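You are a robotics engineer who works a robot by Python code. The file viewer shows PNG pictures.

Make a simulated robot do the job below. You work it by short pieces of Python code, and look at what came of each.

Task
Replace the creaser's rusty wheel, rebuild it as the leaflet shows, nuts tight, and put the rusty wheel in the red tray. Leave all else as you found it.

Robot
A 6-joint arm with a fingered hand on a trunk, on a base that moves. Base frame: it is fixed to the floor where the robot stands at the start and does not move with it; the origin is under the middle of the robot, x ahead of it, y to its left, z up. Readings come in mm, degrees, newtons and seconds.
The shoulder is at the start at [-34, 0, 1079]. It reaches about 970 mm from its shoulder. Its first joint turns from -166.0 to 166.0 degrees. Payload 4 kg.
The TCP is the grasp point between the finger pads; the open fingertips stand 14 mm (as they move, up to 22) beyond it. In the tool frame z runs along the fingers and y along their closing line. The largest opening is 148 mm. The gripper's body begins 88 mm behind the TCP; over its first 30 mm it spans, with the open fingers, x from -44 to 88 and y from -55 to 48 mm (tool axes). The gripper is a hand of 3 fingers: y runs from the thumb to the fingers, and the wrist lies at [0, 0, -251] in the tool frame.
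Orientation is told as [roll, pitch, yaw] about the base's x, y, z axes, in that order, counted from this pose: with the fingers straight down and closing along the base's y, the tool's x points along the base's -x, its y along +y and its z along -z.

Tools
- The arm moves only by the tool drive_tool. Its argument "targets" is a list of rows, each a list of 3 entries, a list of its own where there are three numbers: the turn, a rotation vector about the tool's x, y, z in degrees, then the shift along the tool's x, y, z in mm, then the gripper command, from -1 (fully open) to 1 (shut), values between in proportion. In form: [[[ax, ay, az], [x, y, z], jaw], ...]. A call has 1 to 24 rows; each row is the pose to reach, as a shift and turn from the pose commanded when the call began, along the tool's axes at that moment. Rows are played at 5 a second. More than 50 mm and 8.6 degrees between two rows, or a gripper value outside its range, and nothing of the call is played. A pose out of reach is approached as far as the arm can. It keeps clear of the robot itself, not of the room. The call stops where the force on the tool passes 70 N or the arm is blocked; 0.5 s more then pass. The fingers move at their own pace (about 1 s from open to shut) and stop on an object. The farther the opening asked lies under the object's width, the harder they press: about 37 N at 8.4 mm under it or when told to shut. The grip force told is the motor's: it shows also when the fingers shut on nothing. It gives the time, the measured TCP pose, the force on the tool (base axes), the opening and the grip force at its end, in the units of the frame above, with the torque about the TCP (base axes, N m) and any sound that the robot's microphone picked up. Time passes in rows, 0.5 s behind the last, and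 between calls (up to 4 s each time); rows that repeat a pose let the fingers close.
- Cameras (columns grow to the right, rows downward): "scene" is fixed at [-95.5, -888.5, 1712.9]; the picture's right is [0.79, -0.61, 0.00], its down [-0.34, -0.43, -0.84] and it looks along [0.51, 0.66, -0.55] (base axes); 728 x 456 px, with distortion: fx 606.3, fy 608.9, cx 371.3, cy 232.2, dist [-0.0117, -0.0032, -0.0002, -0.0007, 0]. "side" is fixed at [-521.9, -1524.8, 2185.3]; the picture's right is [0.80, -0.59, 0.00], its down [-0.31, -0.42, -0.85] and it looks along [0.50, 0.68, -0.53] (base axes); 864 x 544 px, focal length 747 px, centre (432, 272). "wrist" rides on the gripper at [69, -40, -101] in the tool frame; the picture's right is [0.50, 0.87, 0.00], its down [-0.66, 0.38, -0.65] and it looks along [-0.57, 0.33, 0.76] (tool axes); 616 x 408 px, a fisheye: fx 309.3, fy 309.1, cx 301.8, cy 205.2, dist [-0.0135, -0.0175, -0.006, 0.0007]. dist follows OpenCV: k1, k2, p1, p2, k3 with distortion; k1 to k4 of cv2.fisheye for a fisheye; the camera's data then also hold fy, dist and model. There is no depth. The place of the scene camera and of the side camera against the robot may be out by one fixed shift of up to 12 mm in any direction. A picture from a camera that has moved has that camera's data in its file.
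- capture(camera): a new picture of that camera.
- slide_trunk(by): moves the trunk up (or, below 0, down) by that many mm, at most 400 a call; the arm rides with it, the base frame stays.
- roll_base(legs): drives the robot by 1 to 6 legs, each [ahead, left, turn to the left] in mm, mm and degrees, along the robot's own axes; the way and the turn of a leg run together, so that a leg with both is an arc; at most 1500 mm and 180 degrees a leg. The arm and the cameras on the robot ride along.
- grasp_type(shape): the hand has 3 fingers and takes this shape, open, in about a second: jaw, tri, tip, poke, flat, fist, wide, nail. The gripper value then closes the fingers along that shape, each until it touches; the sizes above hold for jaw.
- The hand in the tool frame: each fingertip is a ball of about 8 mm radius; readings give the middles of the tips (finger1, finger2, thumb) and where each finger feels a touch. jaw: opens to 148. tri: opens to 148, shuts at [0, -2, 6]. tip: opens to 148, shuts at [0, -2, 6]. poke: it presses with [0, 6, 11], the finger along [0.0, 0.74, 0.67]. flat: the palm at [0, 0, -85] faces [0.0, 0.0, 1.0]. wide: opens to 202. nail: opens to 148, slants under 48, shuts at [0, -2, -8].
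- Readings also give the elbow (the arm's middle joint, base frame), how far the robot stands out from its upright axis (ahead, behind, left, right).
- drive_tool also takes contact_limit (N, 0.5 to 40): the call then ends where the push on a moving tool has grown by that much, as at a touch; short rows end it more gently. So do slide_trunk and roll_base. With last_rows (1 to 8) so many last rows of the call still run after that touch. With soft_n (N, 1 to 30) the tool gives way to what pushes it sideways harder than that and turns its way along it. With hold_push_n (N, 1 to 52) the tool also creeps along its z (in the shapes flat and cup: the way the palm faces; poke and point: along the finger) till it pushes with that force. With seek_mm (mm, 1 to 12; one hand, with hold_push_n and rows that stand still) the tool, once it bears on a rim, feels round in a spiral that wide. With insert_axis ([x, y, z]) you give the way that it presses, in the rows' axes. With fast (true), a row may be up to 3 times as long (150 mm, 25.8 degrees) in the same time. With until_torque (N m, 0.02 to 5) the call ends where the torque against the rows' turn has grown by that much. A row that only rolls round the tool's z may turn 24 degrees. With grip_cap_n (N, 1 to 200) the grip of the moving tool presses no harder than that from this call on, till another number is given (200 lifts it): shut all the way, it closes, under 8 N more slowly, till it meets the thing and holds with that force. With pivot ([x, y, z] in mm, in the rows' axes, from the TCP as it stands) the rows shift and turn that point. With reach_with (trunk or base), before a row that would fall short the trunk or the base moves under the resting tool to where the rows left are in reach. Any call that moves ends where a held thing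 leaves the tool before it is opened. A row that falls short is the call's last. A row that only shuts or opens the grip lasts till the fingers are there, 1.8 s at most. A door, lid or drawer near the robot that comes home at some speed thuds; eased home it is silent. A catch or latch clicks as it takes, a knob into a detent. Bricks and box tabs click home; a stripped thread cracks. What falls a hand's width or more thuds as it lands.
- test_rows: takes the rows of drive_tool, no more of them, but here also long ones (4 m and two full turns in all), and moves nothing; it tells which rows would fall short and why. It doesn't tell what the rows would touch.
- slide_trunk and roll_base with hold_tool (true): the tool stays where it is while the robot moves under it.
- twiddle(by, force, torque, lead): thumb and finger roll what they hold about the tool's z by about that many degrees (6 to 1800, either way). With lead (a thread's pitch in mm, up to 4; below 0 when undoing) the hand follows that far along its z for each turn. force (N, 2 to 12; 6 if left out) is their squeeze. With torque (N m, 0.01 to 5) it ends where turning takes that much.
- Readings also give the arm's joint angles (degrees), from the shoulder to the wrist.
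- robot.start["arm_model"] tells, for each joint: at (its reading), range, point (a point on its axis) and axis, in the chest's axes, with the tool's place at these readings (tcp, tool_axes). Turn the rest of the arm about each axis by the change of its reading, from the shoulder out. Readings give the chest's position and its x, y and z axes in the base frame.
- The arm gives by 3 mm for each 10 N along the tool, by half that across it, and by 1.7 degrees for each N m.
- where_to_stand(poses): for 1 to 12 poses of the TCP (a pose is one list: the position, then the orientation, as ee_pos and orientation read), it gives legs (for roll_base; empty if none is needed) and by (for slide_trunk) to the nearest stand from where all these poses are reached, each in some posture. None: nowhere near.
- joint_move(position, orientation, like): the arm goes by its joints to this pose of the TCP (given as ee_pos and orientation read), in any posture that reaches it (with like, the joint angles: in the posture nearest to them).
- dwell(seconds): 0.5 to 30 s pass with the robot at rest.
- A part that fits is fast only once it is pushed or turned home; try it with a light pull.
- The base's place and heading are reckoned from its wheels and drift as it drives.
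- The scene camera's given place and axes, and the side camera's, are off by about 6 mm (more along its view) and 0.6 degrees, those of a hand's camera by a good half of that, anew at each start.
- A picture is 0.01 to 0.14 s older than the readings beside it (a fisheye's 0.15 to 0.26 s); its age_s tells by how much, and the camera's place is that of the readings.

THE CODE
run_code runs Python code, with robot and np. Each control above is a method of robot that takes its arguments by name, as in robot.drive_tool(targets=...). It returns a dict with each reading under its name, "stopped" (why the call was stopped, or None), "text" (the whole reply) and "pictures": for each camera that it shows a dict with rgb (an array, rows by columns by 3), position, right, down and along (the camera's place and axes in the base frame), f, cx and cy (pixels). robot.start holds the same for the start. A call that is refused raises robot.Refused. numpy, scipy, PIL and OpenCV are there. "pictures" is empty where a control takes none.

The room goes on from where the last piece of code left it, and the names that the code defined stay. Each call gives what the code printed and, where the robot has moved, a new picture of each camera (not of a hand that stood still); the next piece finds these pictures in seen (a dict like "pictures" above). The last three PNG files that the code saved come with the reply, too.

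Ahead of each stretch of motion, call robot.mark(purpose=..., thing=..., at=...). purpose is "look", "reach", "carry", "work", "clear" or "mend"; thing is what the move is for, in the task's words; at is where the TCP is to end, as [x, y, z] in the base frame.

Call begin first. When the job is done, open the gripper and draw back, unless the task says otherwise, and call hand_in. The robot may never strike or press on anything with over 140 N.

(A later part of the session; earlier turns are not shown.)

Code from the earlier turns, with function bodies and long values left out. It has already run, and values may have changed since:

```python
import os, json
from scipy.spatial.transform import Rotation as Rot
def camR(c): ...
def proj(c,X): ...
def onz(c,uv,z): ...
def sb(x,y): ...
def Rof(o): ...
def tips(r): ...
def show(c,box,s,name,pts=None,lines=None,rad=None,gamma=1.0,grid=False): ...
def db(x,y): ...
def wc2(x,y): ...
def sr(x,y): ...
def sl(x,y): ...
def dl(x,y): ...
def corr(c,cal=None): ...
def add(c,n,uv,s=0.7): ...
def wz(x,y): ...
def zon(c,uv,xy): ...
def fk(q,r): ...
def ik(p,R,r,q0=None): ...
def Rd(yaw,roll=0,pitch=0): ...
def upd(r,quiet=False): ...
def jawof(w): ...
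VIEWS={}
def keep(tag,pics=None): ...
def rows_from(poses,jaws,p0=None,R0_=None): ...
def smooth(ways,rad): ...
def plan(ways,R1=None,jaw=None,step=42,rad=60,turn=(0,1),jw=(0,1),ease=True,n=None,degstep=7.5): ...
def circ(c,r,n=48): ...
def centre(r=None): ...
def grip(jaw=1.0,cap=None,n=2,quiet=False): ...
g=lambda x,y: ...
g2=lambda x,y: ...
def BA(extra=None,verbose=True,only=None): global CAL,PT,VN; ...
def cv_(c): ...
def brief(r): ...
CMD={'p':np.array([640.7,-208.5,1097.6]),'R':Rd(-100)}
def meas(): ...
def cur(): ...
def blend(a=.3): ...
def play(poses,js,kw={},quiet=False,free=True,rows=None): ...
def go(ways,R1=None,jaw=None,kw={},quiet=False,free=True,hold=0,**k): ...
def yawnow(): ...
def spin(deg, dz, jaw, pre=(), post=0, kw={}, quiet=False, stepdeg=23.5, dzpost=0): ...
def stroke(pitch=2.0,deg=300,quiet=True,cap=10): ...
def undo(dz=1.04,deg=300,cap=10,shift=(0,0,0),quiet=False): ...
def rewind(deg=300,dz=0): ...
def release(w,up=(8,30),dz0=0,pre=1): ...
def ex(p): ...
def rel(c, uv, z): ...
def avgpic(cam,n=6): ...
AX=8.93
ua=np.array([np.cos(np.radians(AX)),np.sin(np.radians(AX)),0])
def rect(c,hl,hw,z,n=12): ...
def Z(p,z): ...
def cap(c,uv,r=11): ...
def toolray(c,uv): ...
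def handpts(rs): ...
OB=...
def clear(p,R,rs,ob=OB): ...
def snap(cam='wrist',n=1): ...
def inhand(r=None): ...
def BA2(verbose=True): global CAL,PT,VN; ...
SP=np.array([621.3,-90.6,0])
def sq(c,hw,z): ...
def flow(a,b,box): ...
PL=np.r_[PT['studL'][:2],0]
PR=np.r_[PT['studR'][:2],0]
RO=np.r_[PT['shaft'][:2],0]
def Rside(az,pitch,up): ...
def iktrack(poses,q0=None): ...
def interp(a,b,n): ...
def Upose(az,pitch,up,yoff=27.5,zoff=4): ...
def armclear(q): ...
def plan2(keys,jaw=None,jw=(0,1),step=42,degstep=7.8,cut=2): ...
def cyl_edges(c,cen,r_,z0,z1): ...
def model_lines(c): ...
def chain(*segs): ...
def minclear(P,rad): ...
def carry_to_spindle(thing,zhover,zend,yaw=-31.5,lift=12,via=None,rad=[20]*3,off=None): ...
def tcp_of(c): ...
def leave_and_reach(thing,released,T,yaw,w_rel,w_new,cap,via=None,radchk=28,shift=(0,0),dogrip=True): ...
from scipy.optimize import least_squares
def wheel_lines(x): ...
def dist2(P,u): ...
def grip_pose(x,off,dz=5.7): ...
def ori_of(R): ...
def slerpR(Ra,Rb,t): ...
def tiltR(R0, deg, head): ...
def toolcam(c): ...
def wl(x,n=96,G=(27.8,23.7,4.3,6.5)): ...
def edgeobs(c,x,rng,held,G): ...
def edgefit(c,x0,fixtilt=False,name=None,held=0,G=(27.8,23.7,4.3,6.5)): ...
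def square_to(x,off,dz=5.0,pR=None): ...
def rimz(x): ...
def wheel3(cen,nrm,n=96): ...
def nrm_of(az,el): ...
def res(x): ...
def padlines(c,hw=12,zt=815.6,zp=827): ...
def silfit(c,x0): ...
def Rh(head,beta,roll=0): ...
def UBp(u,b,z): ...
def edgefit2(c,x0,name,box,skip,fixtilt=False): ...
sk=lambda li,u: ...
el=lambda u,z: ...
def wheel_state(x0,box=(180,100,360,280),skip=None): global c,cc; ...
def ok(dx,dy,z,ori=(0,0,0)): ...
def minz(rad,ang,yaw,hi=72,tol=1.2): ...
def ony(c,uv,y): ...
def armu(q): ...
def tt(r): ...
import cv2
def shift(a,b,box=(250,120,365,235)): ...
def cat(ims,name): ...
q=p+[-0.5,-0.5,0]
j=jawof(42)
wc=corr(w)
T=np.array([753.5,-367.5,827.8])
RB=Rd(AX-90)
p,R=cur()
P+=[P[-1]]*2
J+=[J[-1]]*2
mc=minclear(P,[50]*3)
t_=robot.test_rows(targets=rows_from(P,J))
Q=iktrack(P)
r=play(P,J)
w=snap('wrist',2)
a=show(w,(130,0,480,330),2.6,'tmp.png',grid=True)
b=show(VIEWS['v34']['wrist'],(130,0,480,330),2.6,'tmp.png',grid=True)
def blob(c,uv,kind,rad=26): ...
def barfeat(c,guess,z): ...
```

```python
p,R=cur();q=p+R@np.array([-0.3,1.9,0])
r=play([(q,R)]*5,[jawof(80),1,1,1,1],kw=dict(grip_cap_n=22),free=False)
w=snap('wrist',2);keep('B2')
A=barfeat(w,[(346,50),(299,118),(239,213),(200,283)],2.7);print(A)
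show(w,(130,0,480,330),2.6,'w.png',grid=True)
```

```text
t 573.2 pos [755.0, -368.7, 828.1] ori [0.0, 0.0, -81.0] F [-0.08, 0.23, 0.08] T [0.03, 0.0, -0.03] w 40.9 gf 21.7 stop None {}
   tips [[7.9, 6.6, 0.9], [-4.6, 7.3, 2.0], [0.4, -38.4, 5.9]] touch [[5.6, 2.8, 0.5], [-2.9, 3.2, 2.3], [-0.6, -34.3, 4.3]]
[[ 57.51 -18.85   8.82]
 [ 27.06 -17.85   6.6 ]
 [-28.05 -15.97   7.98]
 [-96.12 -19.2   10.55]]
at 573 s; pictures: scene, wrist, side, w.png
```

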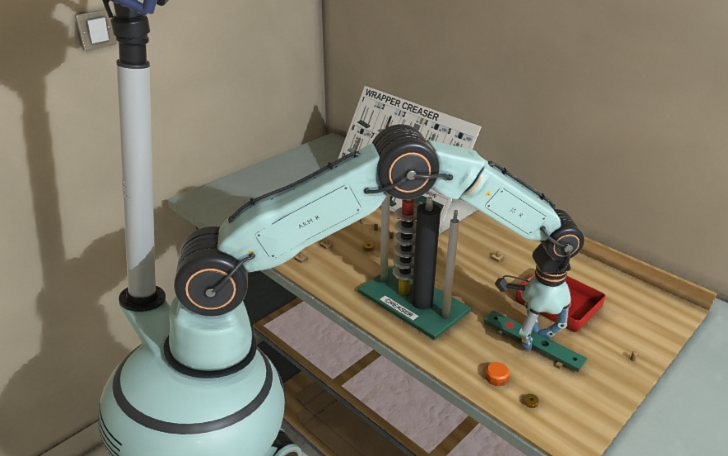

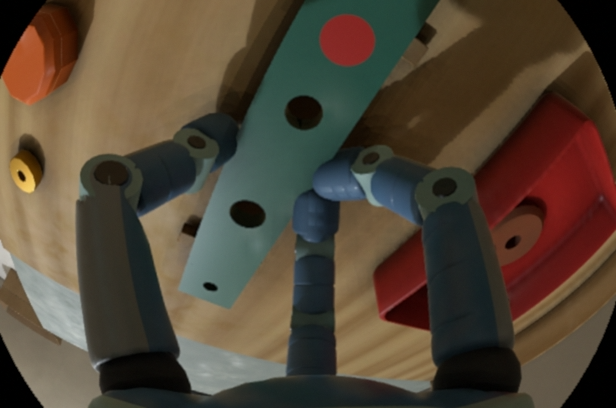

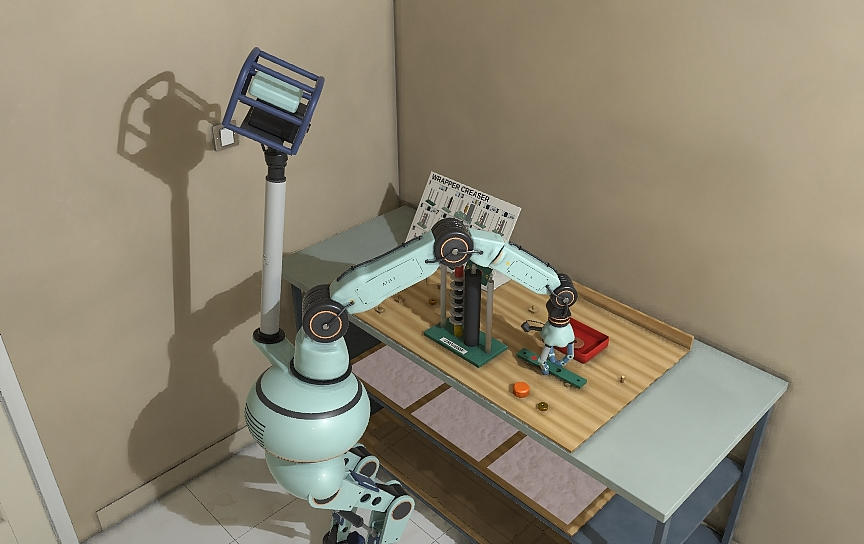

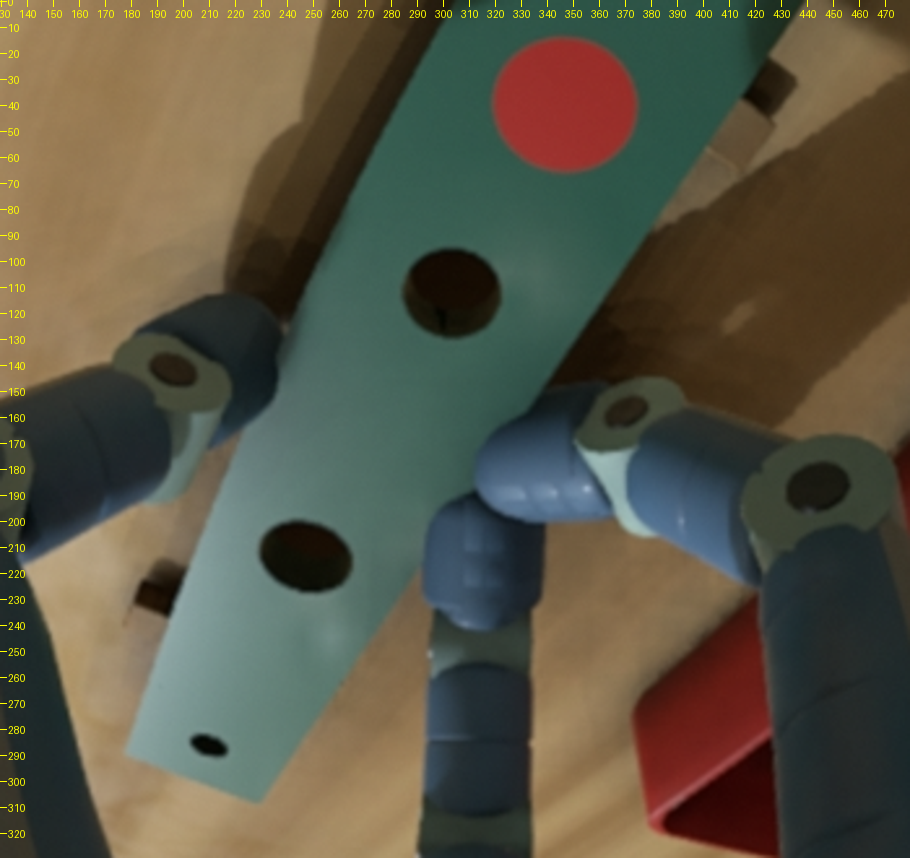

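```python
from scipy.ndimage import map_coordinates,gaussian_filter
BM=dict(s=[58.9,28.7,-25.3,-91.75,91.75],r=[8.9,6.6,8.1,4.2,4.2],W=37.0,L=106)
def barpts(BM):
    # points and outward normals on the top face (bar frame: x along, y across, z down)
    out=[]
    for k,(s_,r_) in enumerate(zip(BM['s'][:4],BM['r'][:4])):
        for a in np.linspace(0,2*np.pi,32 if k<3 else 16,endpoint=False):
            n=np.array([np.cos(a),np.sin(a),0]);out.append((np.array([s_,0,0])+r_*n,n,k))
    for x in np.r_[np.arange(-102,-22,4.),np.arange(20,72,4.)]:
        out.append((np.array([x,BM['W']/2,0]),np.array([0,1.,0]),4));out.append((np.array([x,-BM['W']/2,0]),np.array([0,-1.,0]),5))
    for y in np.arange(-15,16,3.): out.append((np.array([-BM['L'],y,0]),np.array([-1.,0,0]),6))
    return out
def barpose(x): return np.array(x[:3]),Rot.from_euler('xyz',x[3:6],degrees=True).as_matrix()
def barobs(c,x,BM,rng=4):
    tc=toolcam(c);im=np.stack([gaussian_filter(np.log(c['rgb'][...,k].astype(float)+12),.6) for k in range(3)]);t,R=barpose(x);obs=[]
    for i,(X,n,k) in enumerate(barpts(BM)):
        u=proj(tc,t+R@X)[0];u2=proj(tc,t+R@(X+.3*n))[0];tg=np.cross([0,0,1.],n);u3=proj(tc,t+R@(X+.3*tg))[0]
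        e=u3-u;nn=np.array([-e[1],e[0]]);nn/=np.linalg.norm(nn);nn*=np.sign(nn@(u2-u))
        ss=np.arange(-rng,rng+.01,.25);U=u+ss[:,None]*nn
        if U[:,1].min()<2 or U[:,0].min()<2: continue
        pr=np.stack([map_coordinates(im[k_],[U[:,1],U[:,0]],order=1) for k_ in range(3)]);pr=np.exp(pr);g=np.linalg.norm(np.gradient(pr,axis=1),axis=0);m=g.argmax()
        if m<2 or m>len(ss)-3 or g[m]<.9: continue
        wgt=np.clip(g-.6*g[m],0,None)*(abs(ss-ss[m])<1.6);s0=(wgt*ss).sum()/wgt.sum();obs.append((i,u+s0*nn,nn,k))
    return obs
def barres(c,x,BM,obs):
    tc=toolcam(c);t,R=barpose(x);M=barpts(BM);X=np.array([M[o[0]][0] for o in obs])@R.T+t
    return ((proj(tc,X)-np.array([o[1] for o in obs]))*np.array([o[2] for o in obs])).sum(1)
def barfit(c,x,BM=None,rngs=(7,4,2.5,2)):
    BM=BM or globals()['BM']
    for rg in rngs:
        obs=barobs(c,x,BM,rg);s_=least_squares(lambda x:barres(c,x,BM,obs),x,loss='soft_l1',f_scale=.3);x=s_.x
    return x,len(obs),np.median(abs(s_.fun))
def barlines(x,BM=None):
    BM=BM or globals()['BM'];t,R=barpose(x);W,L=BM['W']/2,BM['L']
    Ls=[circ([s_,0,0],r_) for s_,r_ in zip(BM['s'],BM['r'])]
    e=np.array([[-L,-W,0],[L,-W,0],[L,W,0],[-L,W,0],[-L,-W,0]]);Ls.append(np.concatenate([a+np.linspace(0,1,20)[:,None]*(b-a) for a,b in zip(e[:-1],e[1:])]))
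    return [l@R.T+t for l in Ls]
# calibrate the model on the pictures in which the bar lies flat
cs=[VIEWS['B1']['wrist'],VIEWS['v34']['wrist'],VIEWS['v33']['wrist']];xs=[np.array([-3.3,-16.4,2.7,0,0,.7]),np.array([-5,-18.3,2.9,0,0,.7]),np.array([-5,-18.3,2.9,0,0,.7])]
def mk(v): return dict(s=[v[0],28.7,v[1],-91.75,91.75],r=[v[2],v[3],v[4],v[5],v[5]],W=v[6],L=v[7])
v=np.array([58.9,-25.3,8.9,6.6,8.1,4.2,37,106.])
for rg in (8,5,3,2):
    OB_=[barobs(c,x,mk(v),rg) for c,x in zip(cs,xs)]
    s_=least_squares(lambda y:np.concatenate([barres(c,y[8+6*i:14+6*i],mk(y[:8]),o) for i,(c,o) in enumerate(zip(cs,OB_))]),np.r_[v,np.concatenate(xs)],loss='soft_l1',f_scale=.3)
    v=s_.x[:8];xs=[s_.x[8+6*i:14+6*i] for i in range(3)]
BM=mk(v);print(v,np.median(abs(s_.fun)));[print(x) for x in xs]
XB,n_,e_=barfit(w,np.array([-1.7,-16.9,2.7,0,0,-2]));print(XB,n_,e_)
a=show(toolcam(w),(130,0,480,330),2.6,'tmp.png',lines=barlines(XB));b=show(toolcam(cs[0]),(130,0,480,330),2.6,'tmp.png',lines=barlines(xs[0]));cat([a,b],'cmp.png');os.remove('tmp.png')
```

```text
[ 58.64 -25.36   8.88   6.65   8.19   4.4   36.13 109.75] 0.1231284312612044
[ -4.8  -17.33   2.18   0.78   5.11   0.2 ]
[ -4.77 -18.5    2.34  -0.77   0.24   0.6 ]
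[ -4.83 -18.68   2.74  -1.17   0.83   0.42]
[ -0.7  -17.14   0.5   -3.12   0.14  -2.34] 187 0.07525169329247307
at 573 s; pictures: cmp.png
```

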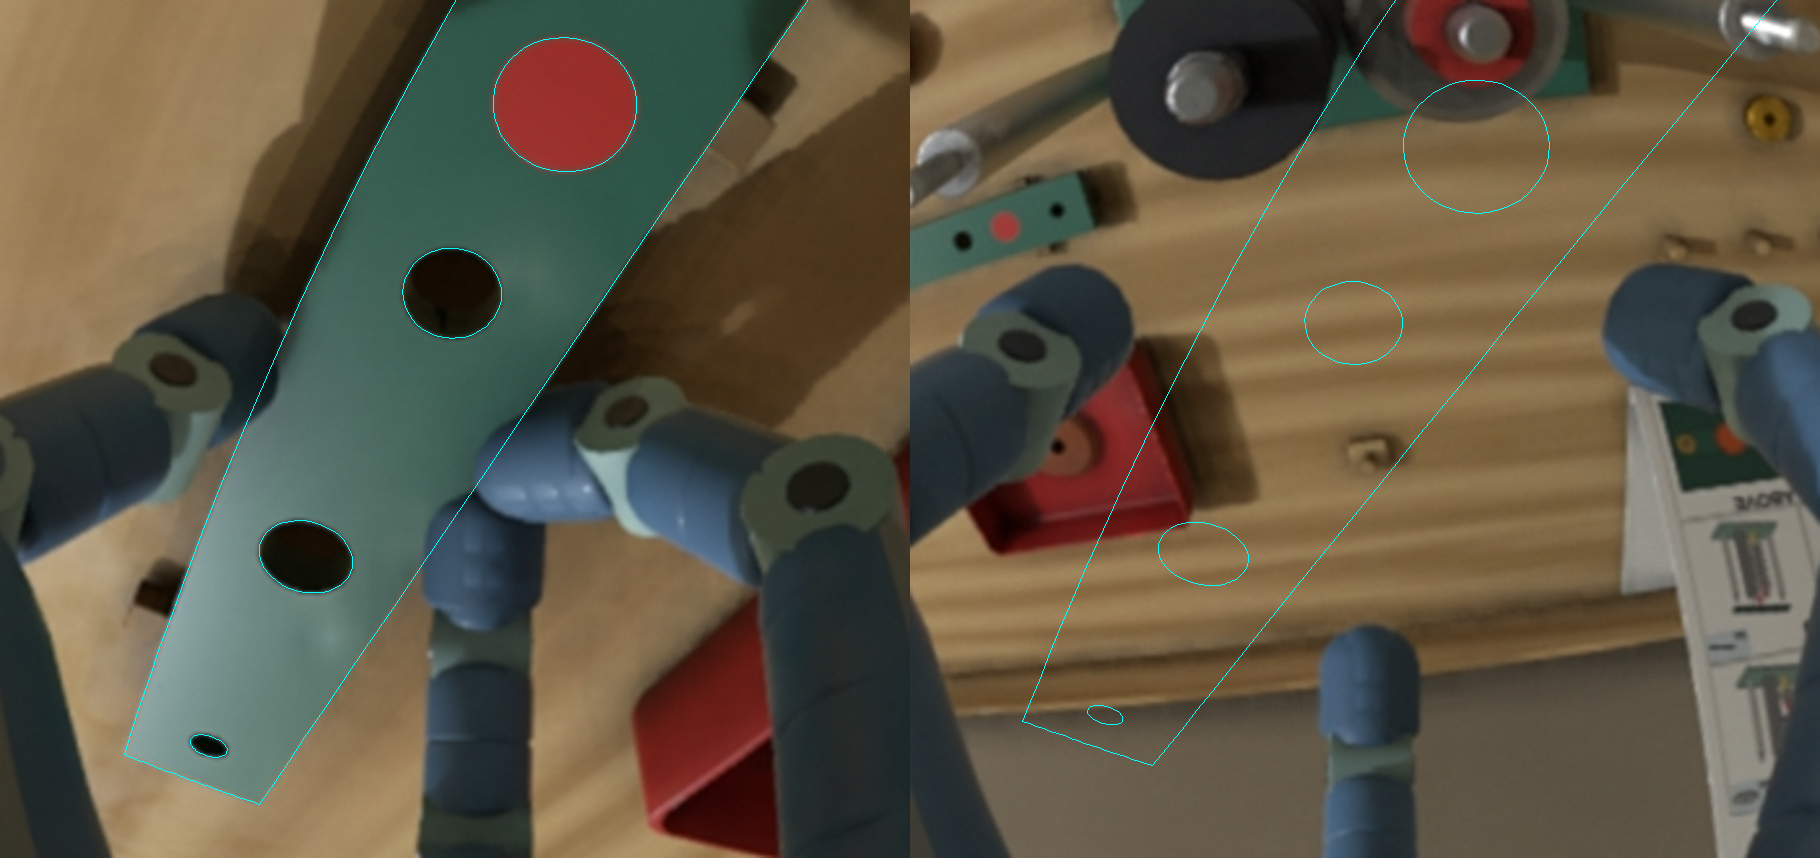

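```python
cs=[VIEWS['B2']['wrist'],VIEWS['v34']['wrist'],VIEWS['v33']['wrist'],w];xs=[np.array([-3.3,-16.4,2.7,0,0,.7]),xs[1],xs[2],XB]
for rg in (5,3,2):
    OB_=[barobs(c,x,mk(v),rg) for c,x in zip(cs,xs)]
    s_=least_squares(lambda y:np.concatenate([barres(c,y[8+6*i:14+6*i],mk(y[:8]),o) for i,(c,o) in enumerate(zip(cs,OB_))]),np.r_[v,np.concatenate(xs)],loss='soft_l1',f_scale=.3)
    v=s_.x[:8];xs=[s_.x[8+6*i:14+6*i] for i in range(4)]
BM=mk(v);print(v,np.median(abs(s_.fun)));[print(x) for x in xs]
XB=xs[3]
for k in ('v31','v32'): print(k,barfit(VIEWS[k]['wrist'],xs[2],rngs=(3,2)),tcp_of(VIEWS[k]['wrist'])[0])
XREF=barfit(VIEWS['v31']['wrist'],xs[2],rngs=(3,2))[0]
pref=np.array([641.9,-112.3,1082.5]);Rref=Rd(-81.1)
def bartarget(X,dz=0):
    t0,R0b=barpose(XREF);t1,R1b=barpose(X);Rb=Rref@R0b;tb=pref+Rref@t0
    Rn=Rb@R1b.T;return tb-Rn@t1+[0,0,dz],Rn
TB_,RB_=bartarget(XB);print(TB_,ori_of(RB_))
p,R=cur();H_=TB_+np.r_[ua[:2]*32,0]+[0,0,40]
P,J=chain(([p+[0,0,14]],None,None,dict(step=7,ease=False)),([Z(p,1135),Z(H_,1140)+[15,-60,0],H_],RB_,None,dict(step=40,rad=70,turn=(.1,.6))))
P+=[P[-1]]*3;J+=[J[-1]]*3
def barclear(P,X):
    t,Rb=barpose(X);g=np.array([[x,y,z] for x in np.arange(-110,111,5.) for y in(-18,0,18) for z in(0,10)])@Rb.T+t;best=(1e9,)
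    K=[cur()]+list(P)
    for a,b in zip(K[:-1],K[1:]):
        for f in(.25,.5,.75,1):
            Xw=g@b[1].T+a[0]+f*(np.array(b[0])-a[0])
            for n,(c,z0,z1,r_) in OB.items():
                dr=np.hypot(Xw[:,0]-c[0],Xw[:,1]-c[1])-r_;dz=np.maximum(Xw[:,2]-z1,z0-Xw[:,2]);d=np.where((dr>0)&(dz>0),np.hypot(dr,dz),np.maximum(dr,dz)).min()
                if d<best[0]: best=(round(float(d),1),n)
    return best
mc=minclear(P,[10,10,39]);bc=barclear(P,XB);print(len(P),{k:v_[0] for k,v_ in mc.items()},bc)
assert min(v_[0] for v_ in mc.values())>8 and bc[0]>15
robot.mark(purpose="carry",thing="top bar",at=TB_.tolist())
r=play(P,J)
w=snap('wrist',3);WB1=w
XB2,n_,e_=barfit(w,XB);print(XB2,n_,e_);print(tcp_of(w)[0],CMD['p'])
wc=corr(w)
show(wc,(100,0,480,340),3,'w.png',lines=[circ(Z(SP,1034.8),27),circ(Z(SP,1081.6),3.75),circ(Z(RO,1093),5),circ(Z(RO,1069.5),22.5),circ(Z(PL,1092),4),circ(Z(PR,1092),4),circ(Z(PR,1070),8.5)],grid=True)
```

```text
[ 58.66 -25.4    8.88   6.64   8.19   4.44  36.1  109.9 ] 0.09814663565571552
[ -2.88 -16.66   2.16   0.34   0.16   0.63]
[ -4.79 -18.5    2.38  -0.9    0.25   0.6 ]
[ -4.85 -18.68   2.77  -1.33   0.84   0.41]
[ -0.71 -17.14   0.52  -3.27   0.16  -2.34]
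v31 (array([ -4.99, -18.52,   2.98,  -0.88,   0.13,   0.52]), 168, np.float64(0.16491109496469913)) [ 641.56 -112.63 1080.71]
v32 (array([ -4.58, -18.67,   2.76,  -1.03,   0.51,   0.26]), 181, np.float64(0.13142179015001604)) [ 641.82 -113.37 1094.73]
[ 641.34 -117.58 1079.33] [ -2.39  -0.13 -83.95]
21 {'roller': 36.7, 'shaft': 18.1, 'postL': 84.2, 'studL': 80.0, 'postR': 54.7, 'studR': 34.0, 'spindle': 31.2, 'low': 159.5} (16.5, 'shaft')
t 577.5 pos [672.0, -111.1, 1119.1] ori [-2.3, 0.0, -84.1] F [-0.04, 0.45, -2.21] T [0.0, -0.04, 0.0] w 41.8 gf 22.4 stop None {}
   tips [[9.4, 4.9, 2.7], [-4.3, 4.5, 1.8], [0.2, -41.7, 4.8]] touch [[7.1, 0.3, 1.4], [-4.4, 0.4, 2.8], [-0.5, -36.0, 5.2]]
[ -0.5  -19.3    1.16  -2.8   -0.09  -2.6 ] 180 0.09458278687739718
[ 671.94 -113.31 1117.91] [ 672.67 -112.16 1119.26]
at 578 s; pictures: scene, wrist, side, w.png
```

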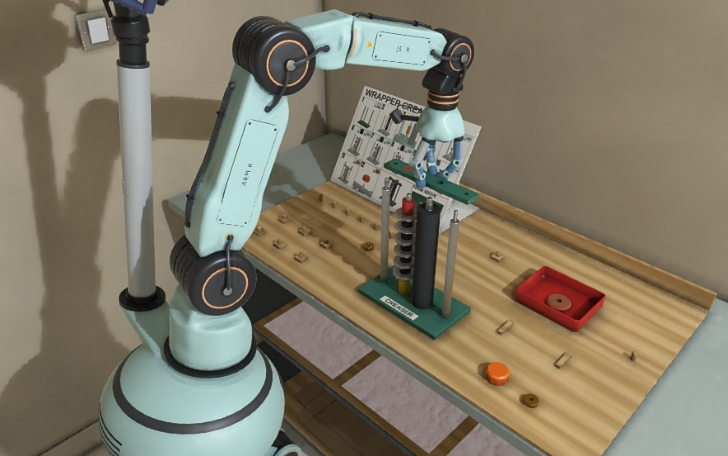

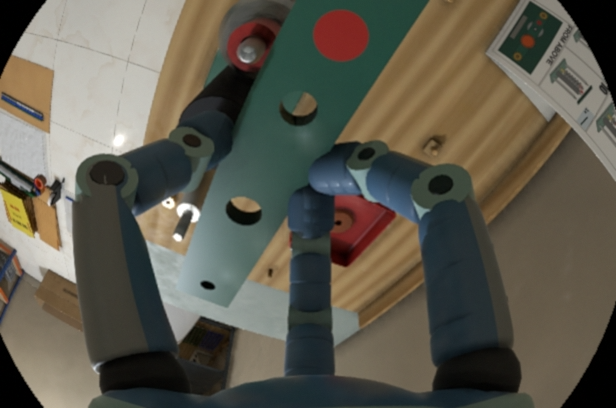

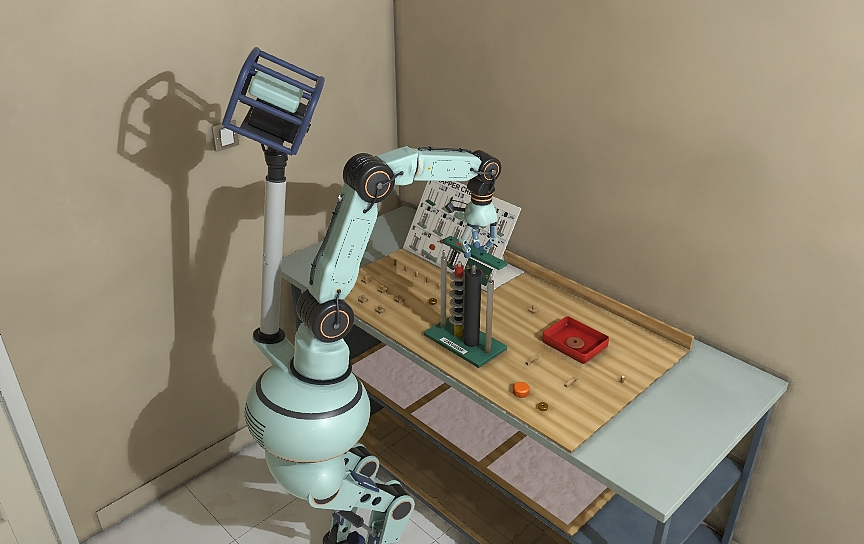

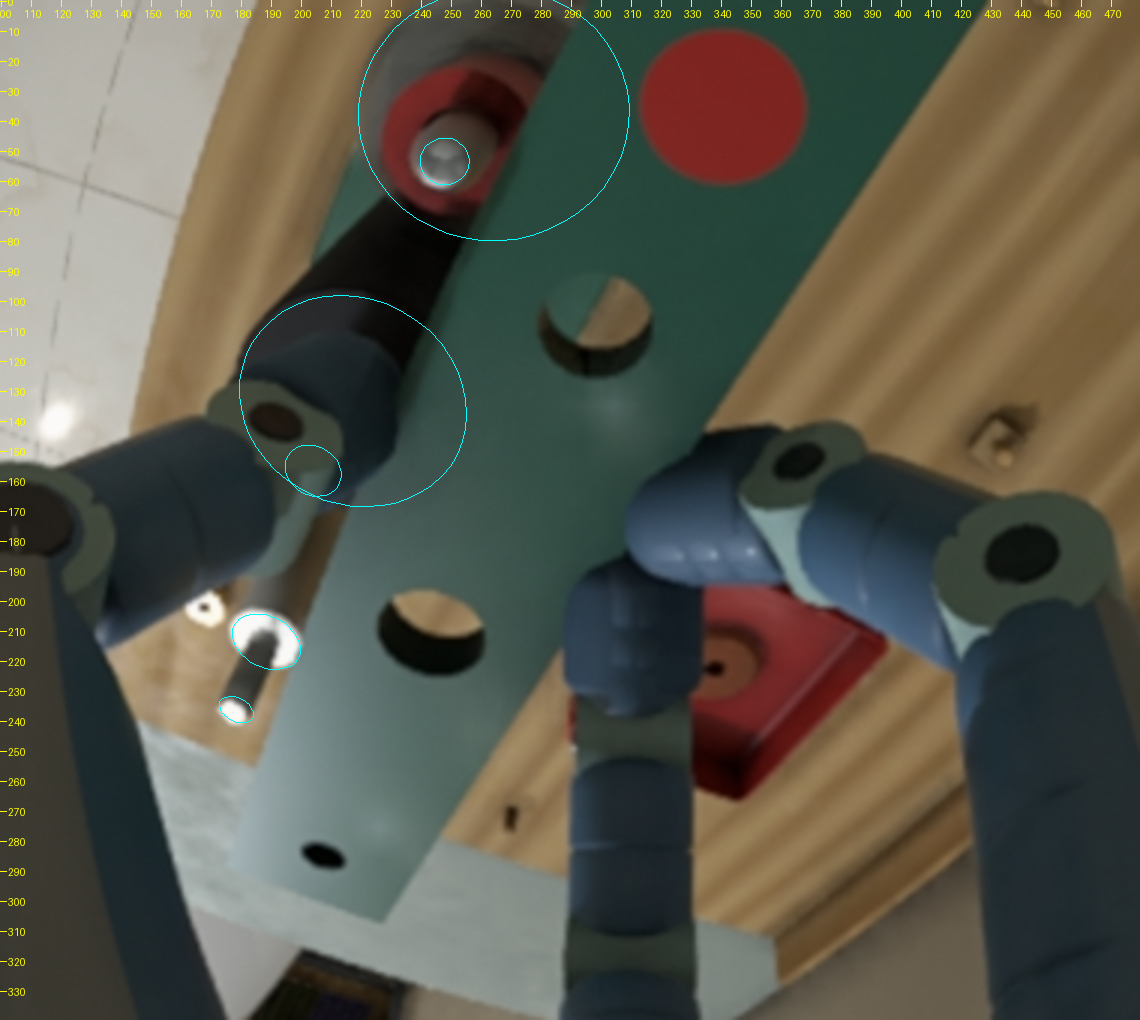

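```python
tc=toolcam(w)
Mw=camR(wc).T@camR(tc);tw=wc['position']-Mw@tc['position']   # tool -> base as this picture has it
print('tool by picture',tw,ori_of(Mw),'CMD',CMD['p'],ori_of(CMD['R']))
t,Rb=barpose(XB2);Rbw=Mw@Rb;tbw=tw+Mw@t
print('bar',tbw,'axis',Rbw[:,0],'normal',Rbw[:,2],'heading',np.degrees(np.arctan2(Rbw[1,0],Rbw[0,0]))-90)
a=show(wc,(225,30,280,80),16,'tmp.png',lines=[circ(Z(SP,1081.6),3.75),circ(Z(SP,1068.3),6),circ(Z(SP,1068.3),12.5)],grid=True)
b=show(wc,(160,195,210,245),16,'tmp.png',lines=[circ(Z(PR,1092),3.3),circ(Z(PR,1070),8.5)],grid=True);cat([a,b],'cmp.png');os.remove('tmp.png')
for uv,z in (((246.6,54.8),1081.6),((177.2,236.7),1092),((188.2,213),1070)): print(onz(wc,uv,z))
# the same for the reference picture with the bar on the machine
c31=VIEWS['v31']['wrist'];wc31=corr(c31);t31=toolcam(c31);M31=camR(wc31).T@camR(t31);tw31=wc31['position']-M31@t31['position'];t0,R0b=barpose(XREF)
print('ref bar',tw31+M31@t0,(M31@R0b)[:,0],(M31@R0b)[:,2],np.degrees(np.arctan2((M31@R0b)[1,0],(M31@R0b)[0,0]))-90)
print('by ref',bartarget(XB2)[0],ori_of(bartarget(XB2)[1]))
```

```text
tool by picture [ 672.06 -112.99 1119.11] [ -2.35  -0.22 -84.04] CMD [ 672.67 -112.16 1119.26] [ -2.37  -0.11 -83.98]
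bar [ 652.89 -115.49 1118.74] axis [-0.15  0.99 -0.  ] normal [ 0.01 -0.   -1.  ] heading 8.559827000388012
[ 621.25  -91.47 1081.6 ]
[ 639.02 -210.98 1092.  ]
[ 639.26 -209.3  1070.  ]
ref bar [ 624.08 -120.11 1078.98] [-0.15  0.99  0.  ] [ 0.01  0.   -1.  ] 8.424805152538639
by ref [ 643.55 -117.65 1080.04] [ -1.92   0.13 -84.22]
at 578 s; pictures: cmp.png
```

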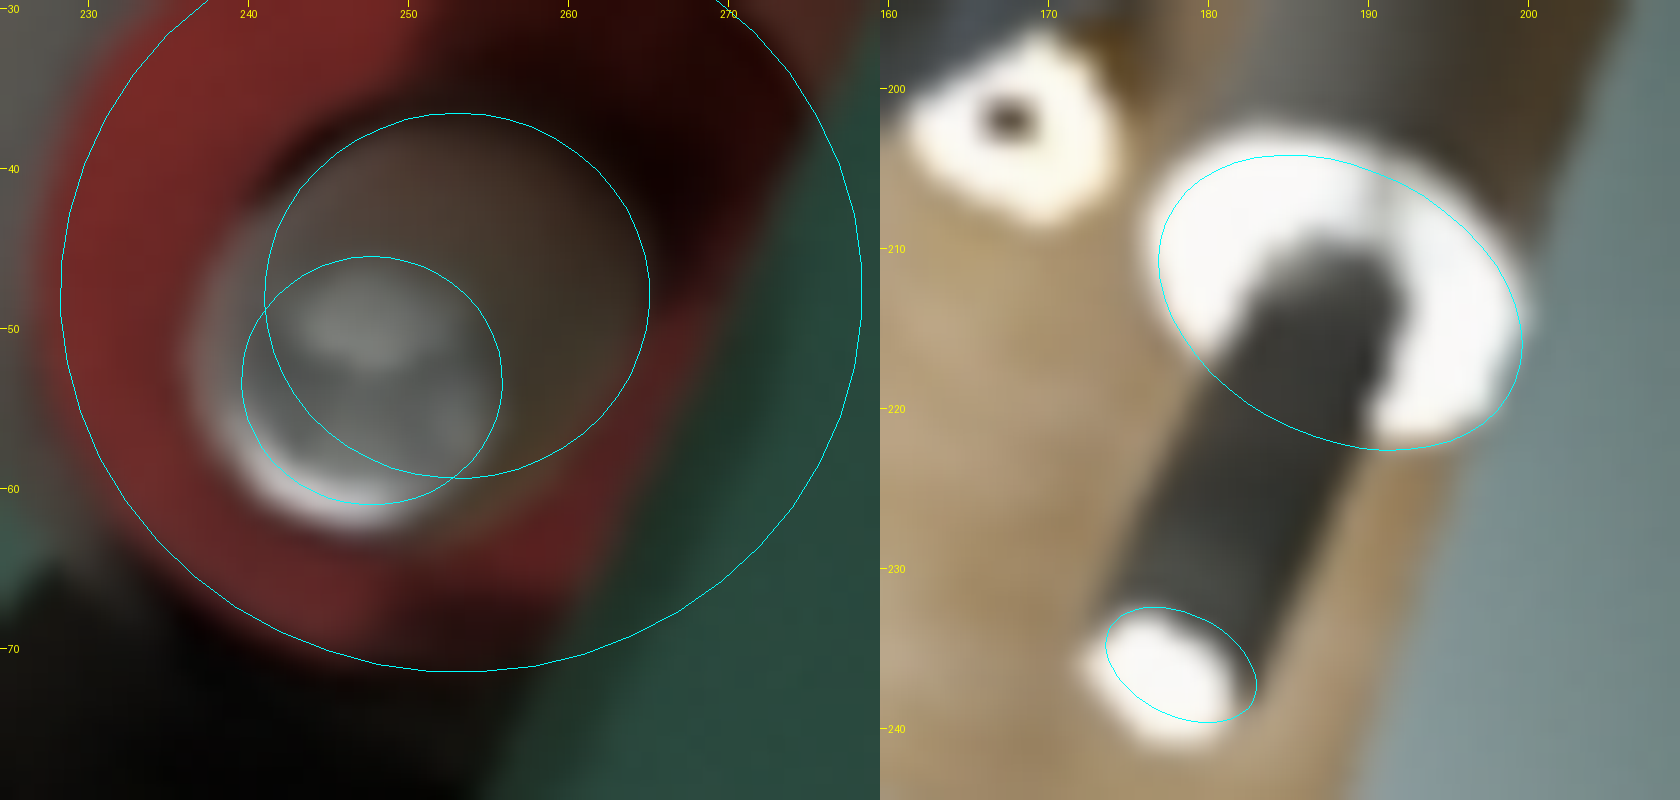

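```python
p,R=cur();q=p+[-27.7,-4.0,0];RB2=Rd(-84.02,roll=-1.95,pitch=0.05)
P=[(p+(q-p)*f+[0,0,dz],RB2) for f,dz in((.3,-2),(.62,-5),(.9,-8),(1,-10))]
r=play(P+[P[-1]],[1.0]*5,free=False)
print(CMD['p'])
P=[(Z(q,z),RB2) for z in (1106,1103.5,1101.5,1099.5,1097,1094,1090,1086,1083,1081,1079,1078)]
r=play(P,[1.0]*len(P),kw=dict(contact_limit=5),free=False)
print(CMD['p'])
w=snap('wrist',2);X_,n_,e_=barfit(w,XB2);print(X_,n_,e_)
show(toolcam(w),(130,0,480,330),3,'w.png',grid=True)
```

```text
t 578.9 pos [646.6, -114.9, 1111.4] ori [-2.1, -0.2, -84.1] F [-0.2, -0.4, -2.0] T [-0.01, -0.04, -0.01] w 41.8 gf 22.2 stop None {}
   tips [[9.4, 4.9, 2.7], [-4.3, 4.5, 1.8], [0.2, -41.7, 4.8]] touch [[7.4, 0.3, 2.5], [-4.1, -0.3, 1.4], [0.7, -36.1, 4.8]]
[ 644.97 -116.16 1109.26]
t 581.7 pos [645.6, -117.5, 1080.9] ori [-2.1, -0.1, -84.0] F [-0.8, 1.2, 1.9] T [0.0, 0.08, -0.01] w 41.8 gf 22.6 stop None {}
   tips [[9.4, 4.9, 2.7], [-4.3, 4.5, 1.8], [0.2, -41.7, 4.8]] touch [[7.0, -0.3, 2.7], [-3.7, -0.2, 2.3], [0.6, -36.2, 4.7]]
[ 644.97 -116.16 1078.  ]
[ -0.45 -19.34   0.94  -2.26   0.02  -2.68] 159 0.09980227505102433
at 582 s; pictures: scene, wrist, side, w.png
```

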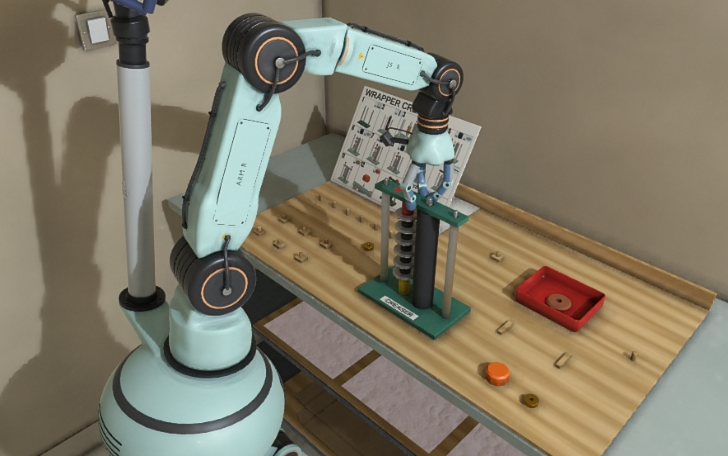

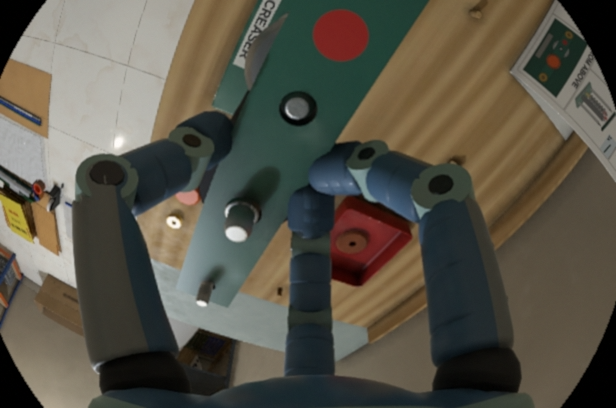

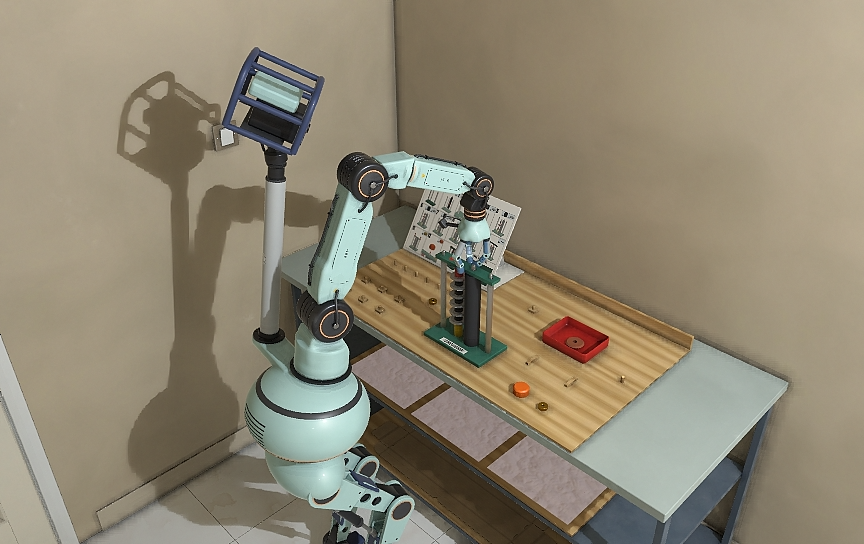

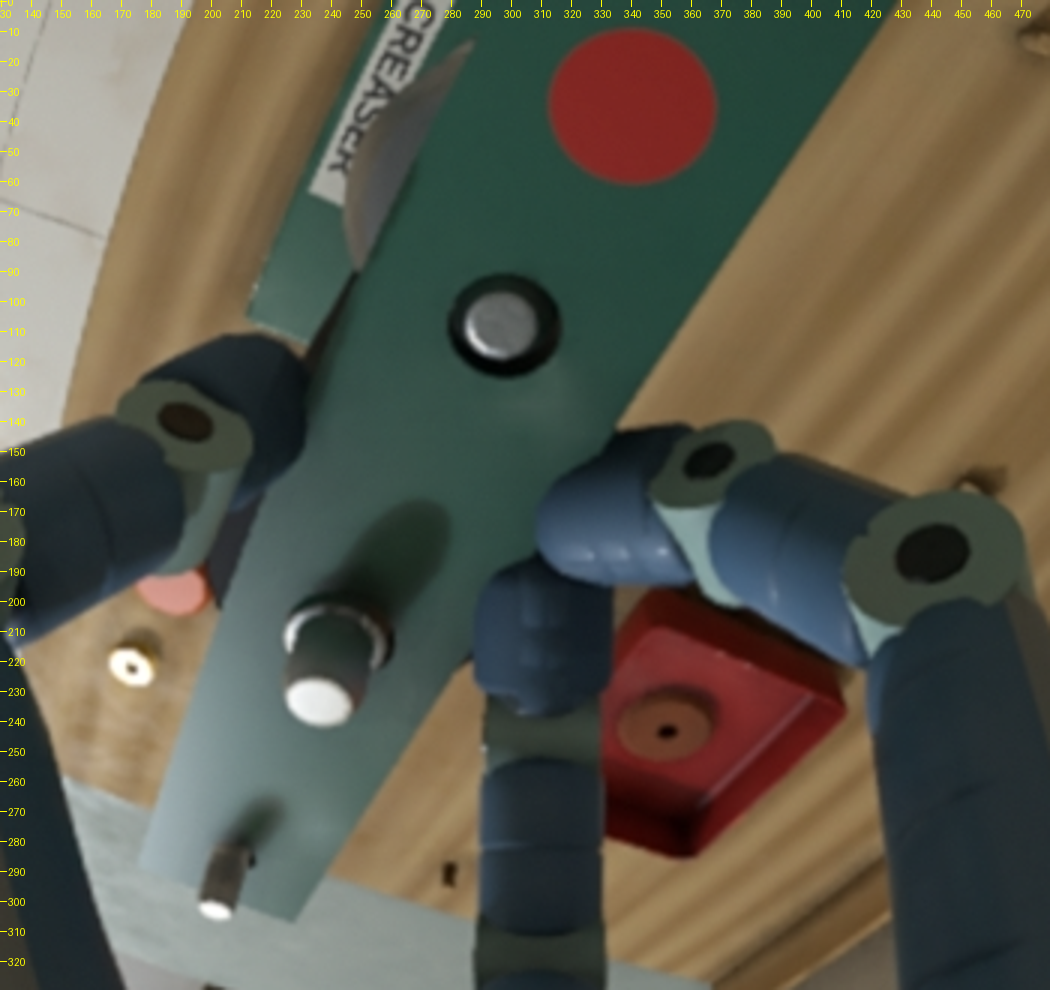

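```python
for k in ['v7','v8','v9','v10','v11','v12','v13','v14','v15','v16','v17','v18','v19','v20','v21','v22']:
    r_=VIEWS[k]['wrist']['r'];print(k,r_['clock'],r_['ee_pos'],r_['orientation'][2],r_['fingertips'],r_.get('touch'),r_['grip_force'],r_['force'])
for n in ['NUTL1','NUTR1','POSTL','POSTLC','POSTR','KNOB0','KNOB1','KNOBC1']:
    v_=globals()[n];print(n,[(x if not isinstance(x,dict) else x['ee_pos']) for x in (v_ if isinstance(v_,tuple) else [v_]) if not (isinstance(x,np.ndarray) and x.ndim==2)])
ims=[show(VIEWS[k]['wrist'],(200,70,420,270),4,'tmp.png',grid=True) for k in ['v15','v16']];cat(ims,'a.png')
ims=[show(VIEWS[k]['wrist'],(200,70,420,270),4,'tmp.png',grid=True) for k in ['v18','v19']];cat(ims,'b.png')
ims=[show(VIEWS[k]['wrist'],(200,70,420,270),4,'tmp.png',grid=True) for k in ['v21','v22']];cat(ims,'c.png');os.remove('tmp.png')
```

```text
v7 25.2 [640.2, -209.2, 1096.2] -100.0 [[24.2, 13.1, 5.3], [-24.3, 13.7, 6.4], [0.0, -28.3, 6.2]] None 0.0 [0.0, -0.1, 0.0]
v8 27.9 [640.5, -212.1, 1095.1] -100.1 [[15.2, 12.2, 3.9], [-14.4, 9.2, 6.4], [-0.2, -19.1, 5.9]] [[12.5, 8.1, 3.5], [-12.2, 11.8, 14.2], [0.3, -14.2, 5.9]] 12.1 [-1.9, -1.1, 0.1]
v9 64.7 [640.3, -208.4, 1097.1] -100.0 [[19.8, 11.6, 5.5], [-20.9, 12.3, 5.5], [-0.4, -24.4, 6.4]] None 0.1 [0.6, 0.3, -0.4]
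v10 68.3 [639.4, -208.2, 1096.7] 50.1 [[16.8, 10.5, 4.5], [-16.1, 9.8, 6.2], [-0.4, -17.6, 5.7]] [[12.8, 6.9, 5.3], [-12.0, 6.3, 5.7], [-1.3, -13.1, 4.7]] 10.0 [1.4, 3.2, -0.1]
v11 83.7 [638.8, -210.1, 1107.5] 50.3 [[13.1, 8.0, 4.0], [-15.2, 5.3, 5.0], [0.2, -13.3, 2.5]] [[10.0, 9.5, 11.9], [-11.1, 8.1, 11.7], [0.1, -13.0, 11.3]] 9.4 [2.0, 1.9, 6.5]
v12 88.0 [638.9, -210.7, 1099.5] 109.8 [[22.9, 13.2, 5.9], [-22.4, 12.6, 6.0], [0.0, -26.6, 6.0]] None 0.1 [0.2, 1.0, 0.2]
v13 108.7 [640.2, -209.7, 1099.4] 49.9 [[16.1, 10.2, 6.4], [-16.4, 10.2, 4.9], [0.3, -17.9, 5.0]] [[10.4, 6.9, 6.2], [-10.8, 9.5, 5.3], [0.3, -13.0, 5.5]] 10.0 [1.3, 0.2, 0.2]
v14 109.8 [640.2, -208.7, 1101.1] 49.8 [[16.1, 10.2, 6.4], [-16.4, 10.2, 4.9], [0.3, -17.9, 5.0]] [[11.4, 7.4, 6.3], [-10.7, 9.0, 4.6], [0.9, -12.8, 5.3]] 9.7 [-0.4, 0.7, -0.1]
v15 111.2 [638.1, -209.0, 1111.3] 49.7 [[16.1, 10.2, 6.4], [-16.4, 10.2, 4.9], [0.3, -17.9, 5.0]] [[11.3, 6.8, 6.1], [-11.1, 9.1, 4.8], [1.1, -13.1, 4.5]] 10.2 [-0.3, -0.3, -1.1]
v16 116.8 [612.9, -473.6, 824.5] -29.8 [[16.2, 10.2, 5.8], [-16.4, 10.2, 4.9], [0.3, -17.9, 5.0]] [[11.9, 6.9, 7.2], [-10.4, 9.0, 4.9], [1.0, -12.9, 4.4]] 10.1 [-1.9, 0.1, 0.5]
v17 123.4 [614.8, -27.6, 1115.0] 179.8 [[22.9, 14.2, 6.3], [-23.6, 13.7, 5.5], [-0.6, -26.8, 5.6]] None 0.0 [1.1, 0.6, -0.1]
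v18 126.5 [612.7, -27.5, 1095.2] 179.8 [[16.6, 9.1, 4.9], [-15.6, 8.8, 6.3], [0.1, -18.0, 5.9]] [[12.5, 8.4, 5.9], [-11.2, 7.2, 5.5], [-1.1, -12.5, 5.7]] 20.0 [2.3, 2.2, -0.1]
v19 130.1 [612.3, -27.9, 1096.7] 80.1 [[16.1, 9.5, 4.5], [-16.1, 8.6, 5.2], [0.1, -18.0, 5.9]] [[10.9, 7.9, 5.3], [-12.0, 5.7, 6.5], [-1.2, -12.7, 6.1]] 19.5 [4.2, -3.6, -2.5]
v20 174.7 [612.8, -27.9, 1107.0] 79.9 [[15.7, 9.1, 4.8], [-16.1, 9.3, 4.9], [-0.5, -19.2, 6.7]] [[12.9, 4.3, 4.5], [-11.8, 4.4, 5.0], [-0.4, -14.0, 5.9]] 10.0 [0.4, 0.8, -0.5]
v21 178.6 [673.5, 115.4, 1074.0] -20.0 [[15.7, 9.1, 4.8], [-16.1, 9.3, 4.9], [-0.5, -19.2, 6.7]] [[13.0, 4.8, 5.3], [-12.7, 5.8, 5.0], [-0.5, -14.2, 6.1]] 10.2 [-1.1, 0.4, -0.3]
v22 182.2 [676.8, 114.5, 823.2] -20.0 [[15.6, 7.9, 4.4], [-17.1, 8.3, 5.0], [-0.5, -19.2, 6.7]] [[13.0, 5.2, 4.9], [-13.0, 5.1, 4.3], [0.0, -14.4, 7.2]] 9.6 [0.4, 0.8, 0.3]
NUTL1 [(array([674.74, 114.9 , 823.15]), array([[-0.94,  0.34, -0.  ],
       [ 0.34,  0.94, -0.  ],
       [ 0.  , -0.  , -1.  ]])), array([677.38, 113.58, 817.84])]
NUTR1 [(array([ 614.72, -475.04,  824.58]), array([[-0.87,  0.5 , -0.  ],
       [ 0.5 ,  0.87,  0.  ],
       [ 0.  ,  0.  , -1.  ]])), array([ 613.42, -472.88,  819.27])]
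POSTL [array([611.2, -28.2])]
POSTLC [array([611.7, -27.7])]
POSTR [array([ 640.6, -209.5])]
KNOB0 [array([ 629.6, -144.4, 1098.4])]
KNOB1 [array([ 610.4, -390.7,  824.2])]
KNOBC1 [array([ 610.24, -390.07,  819.77])]
at 582 s; pictures: a.png, b.png, c.png
```

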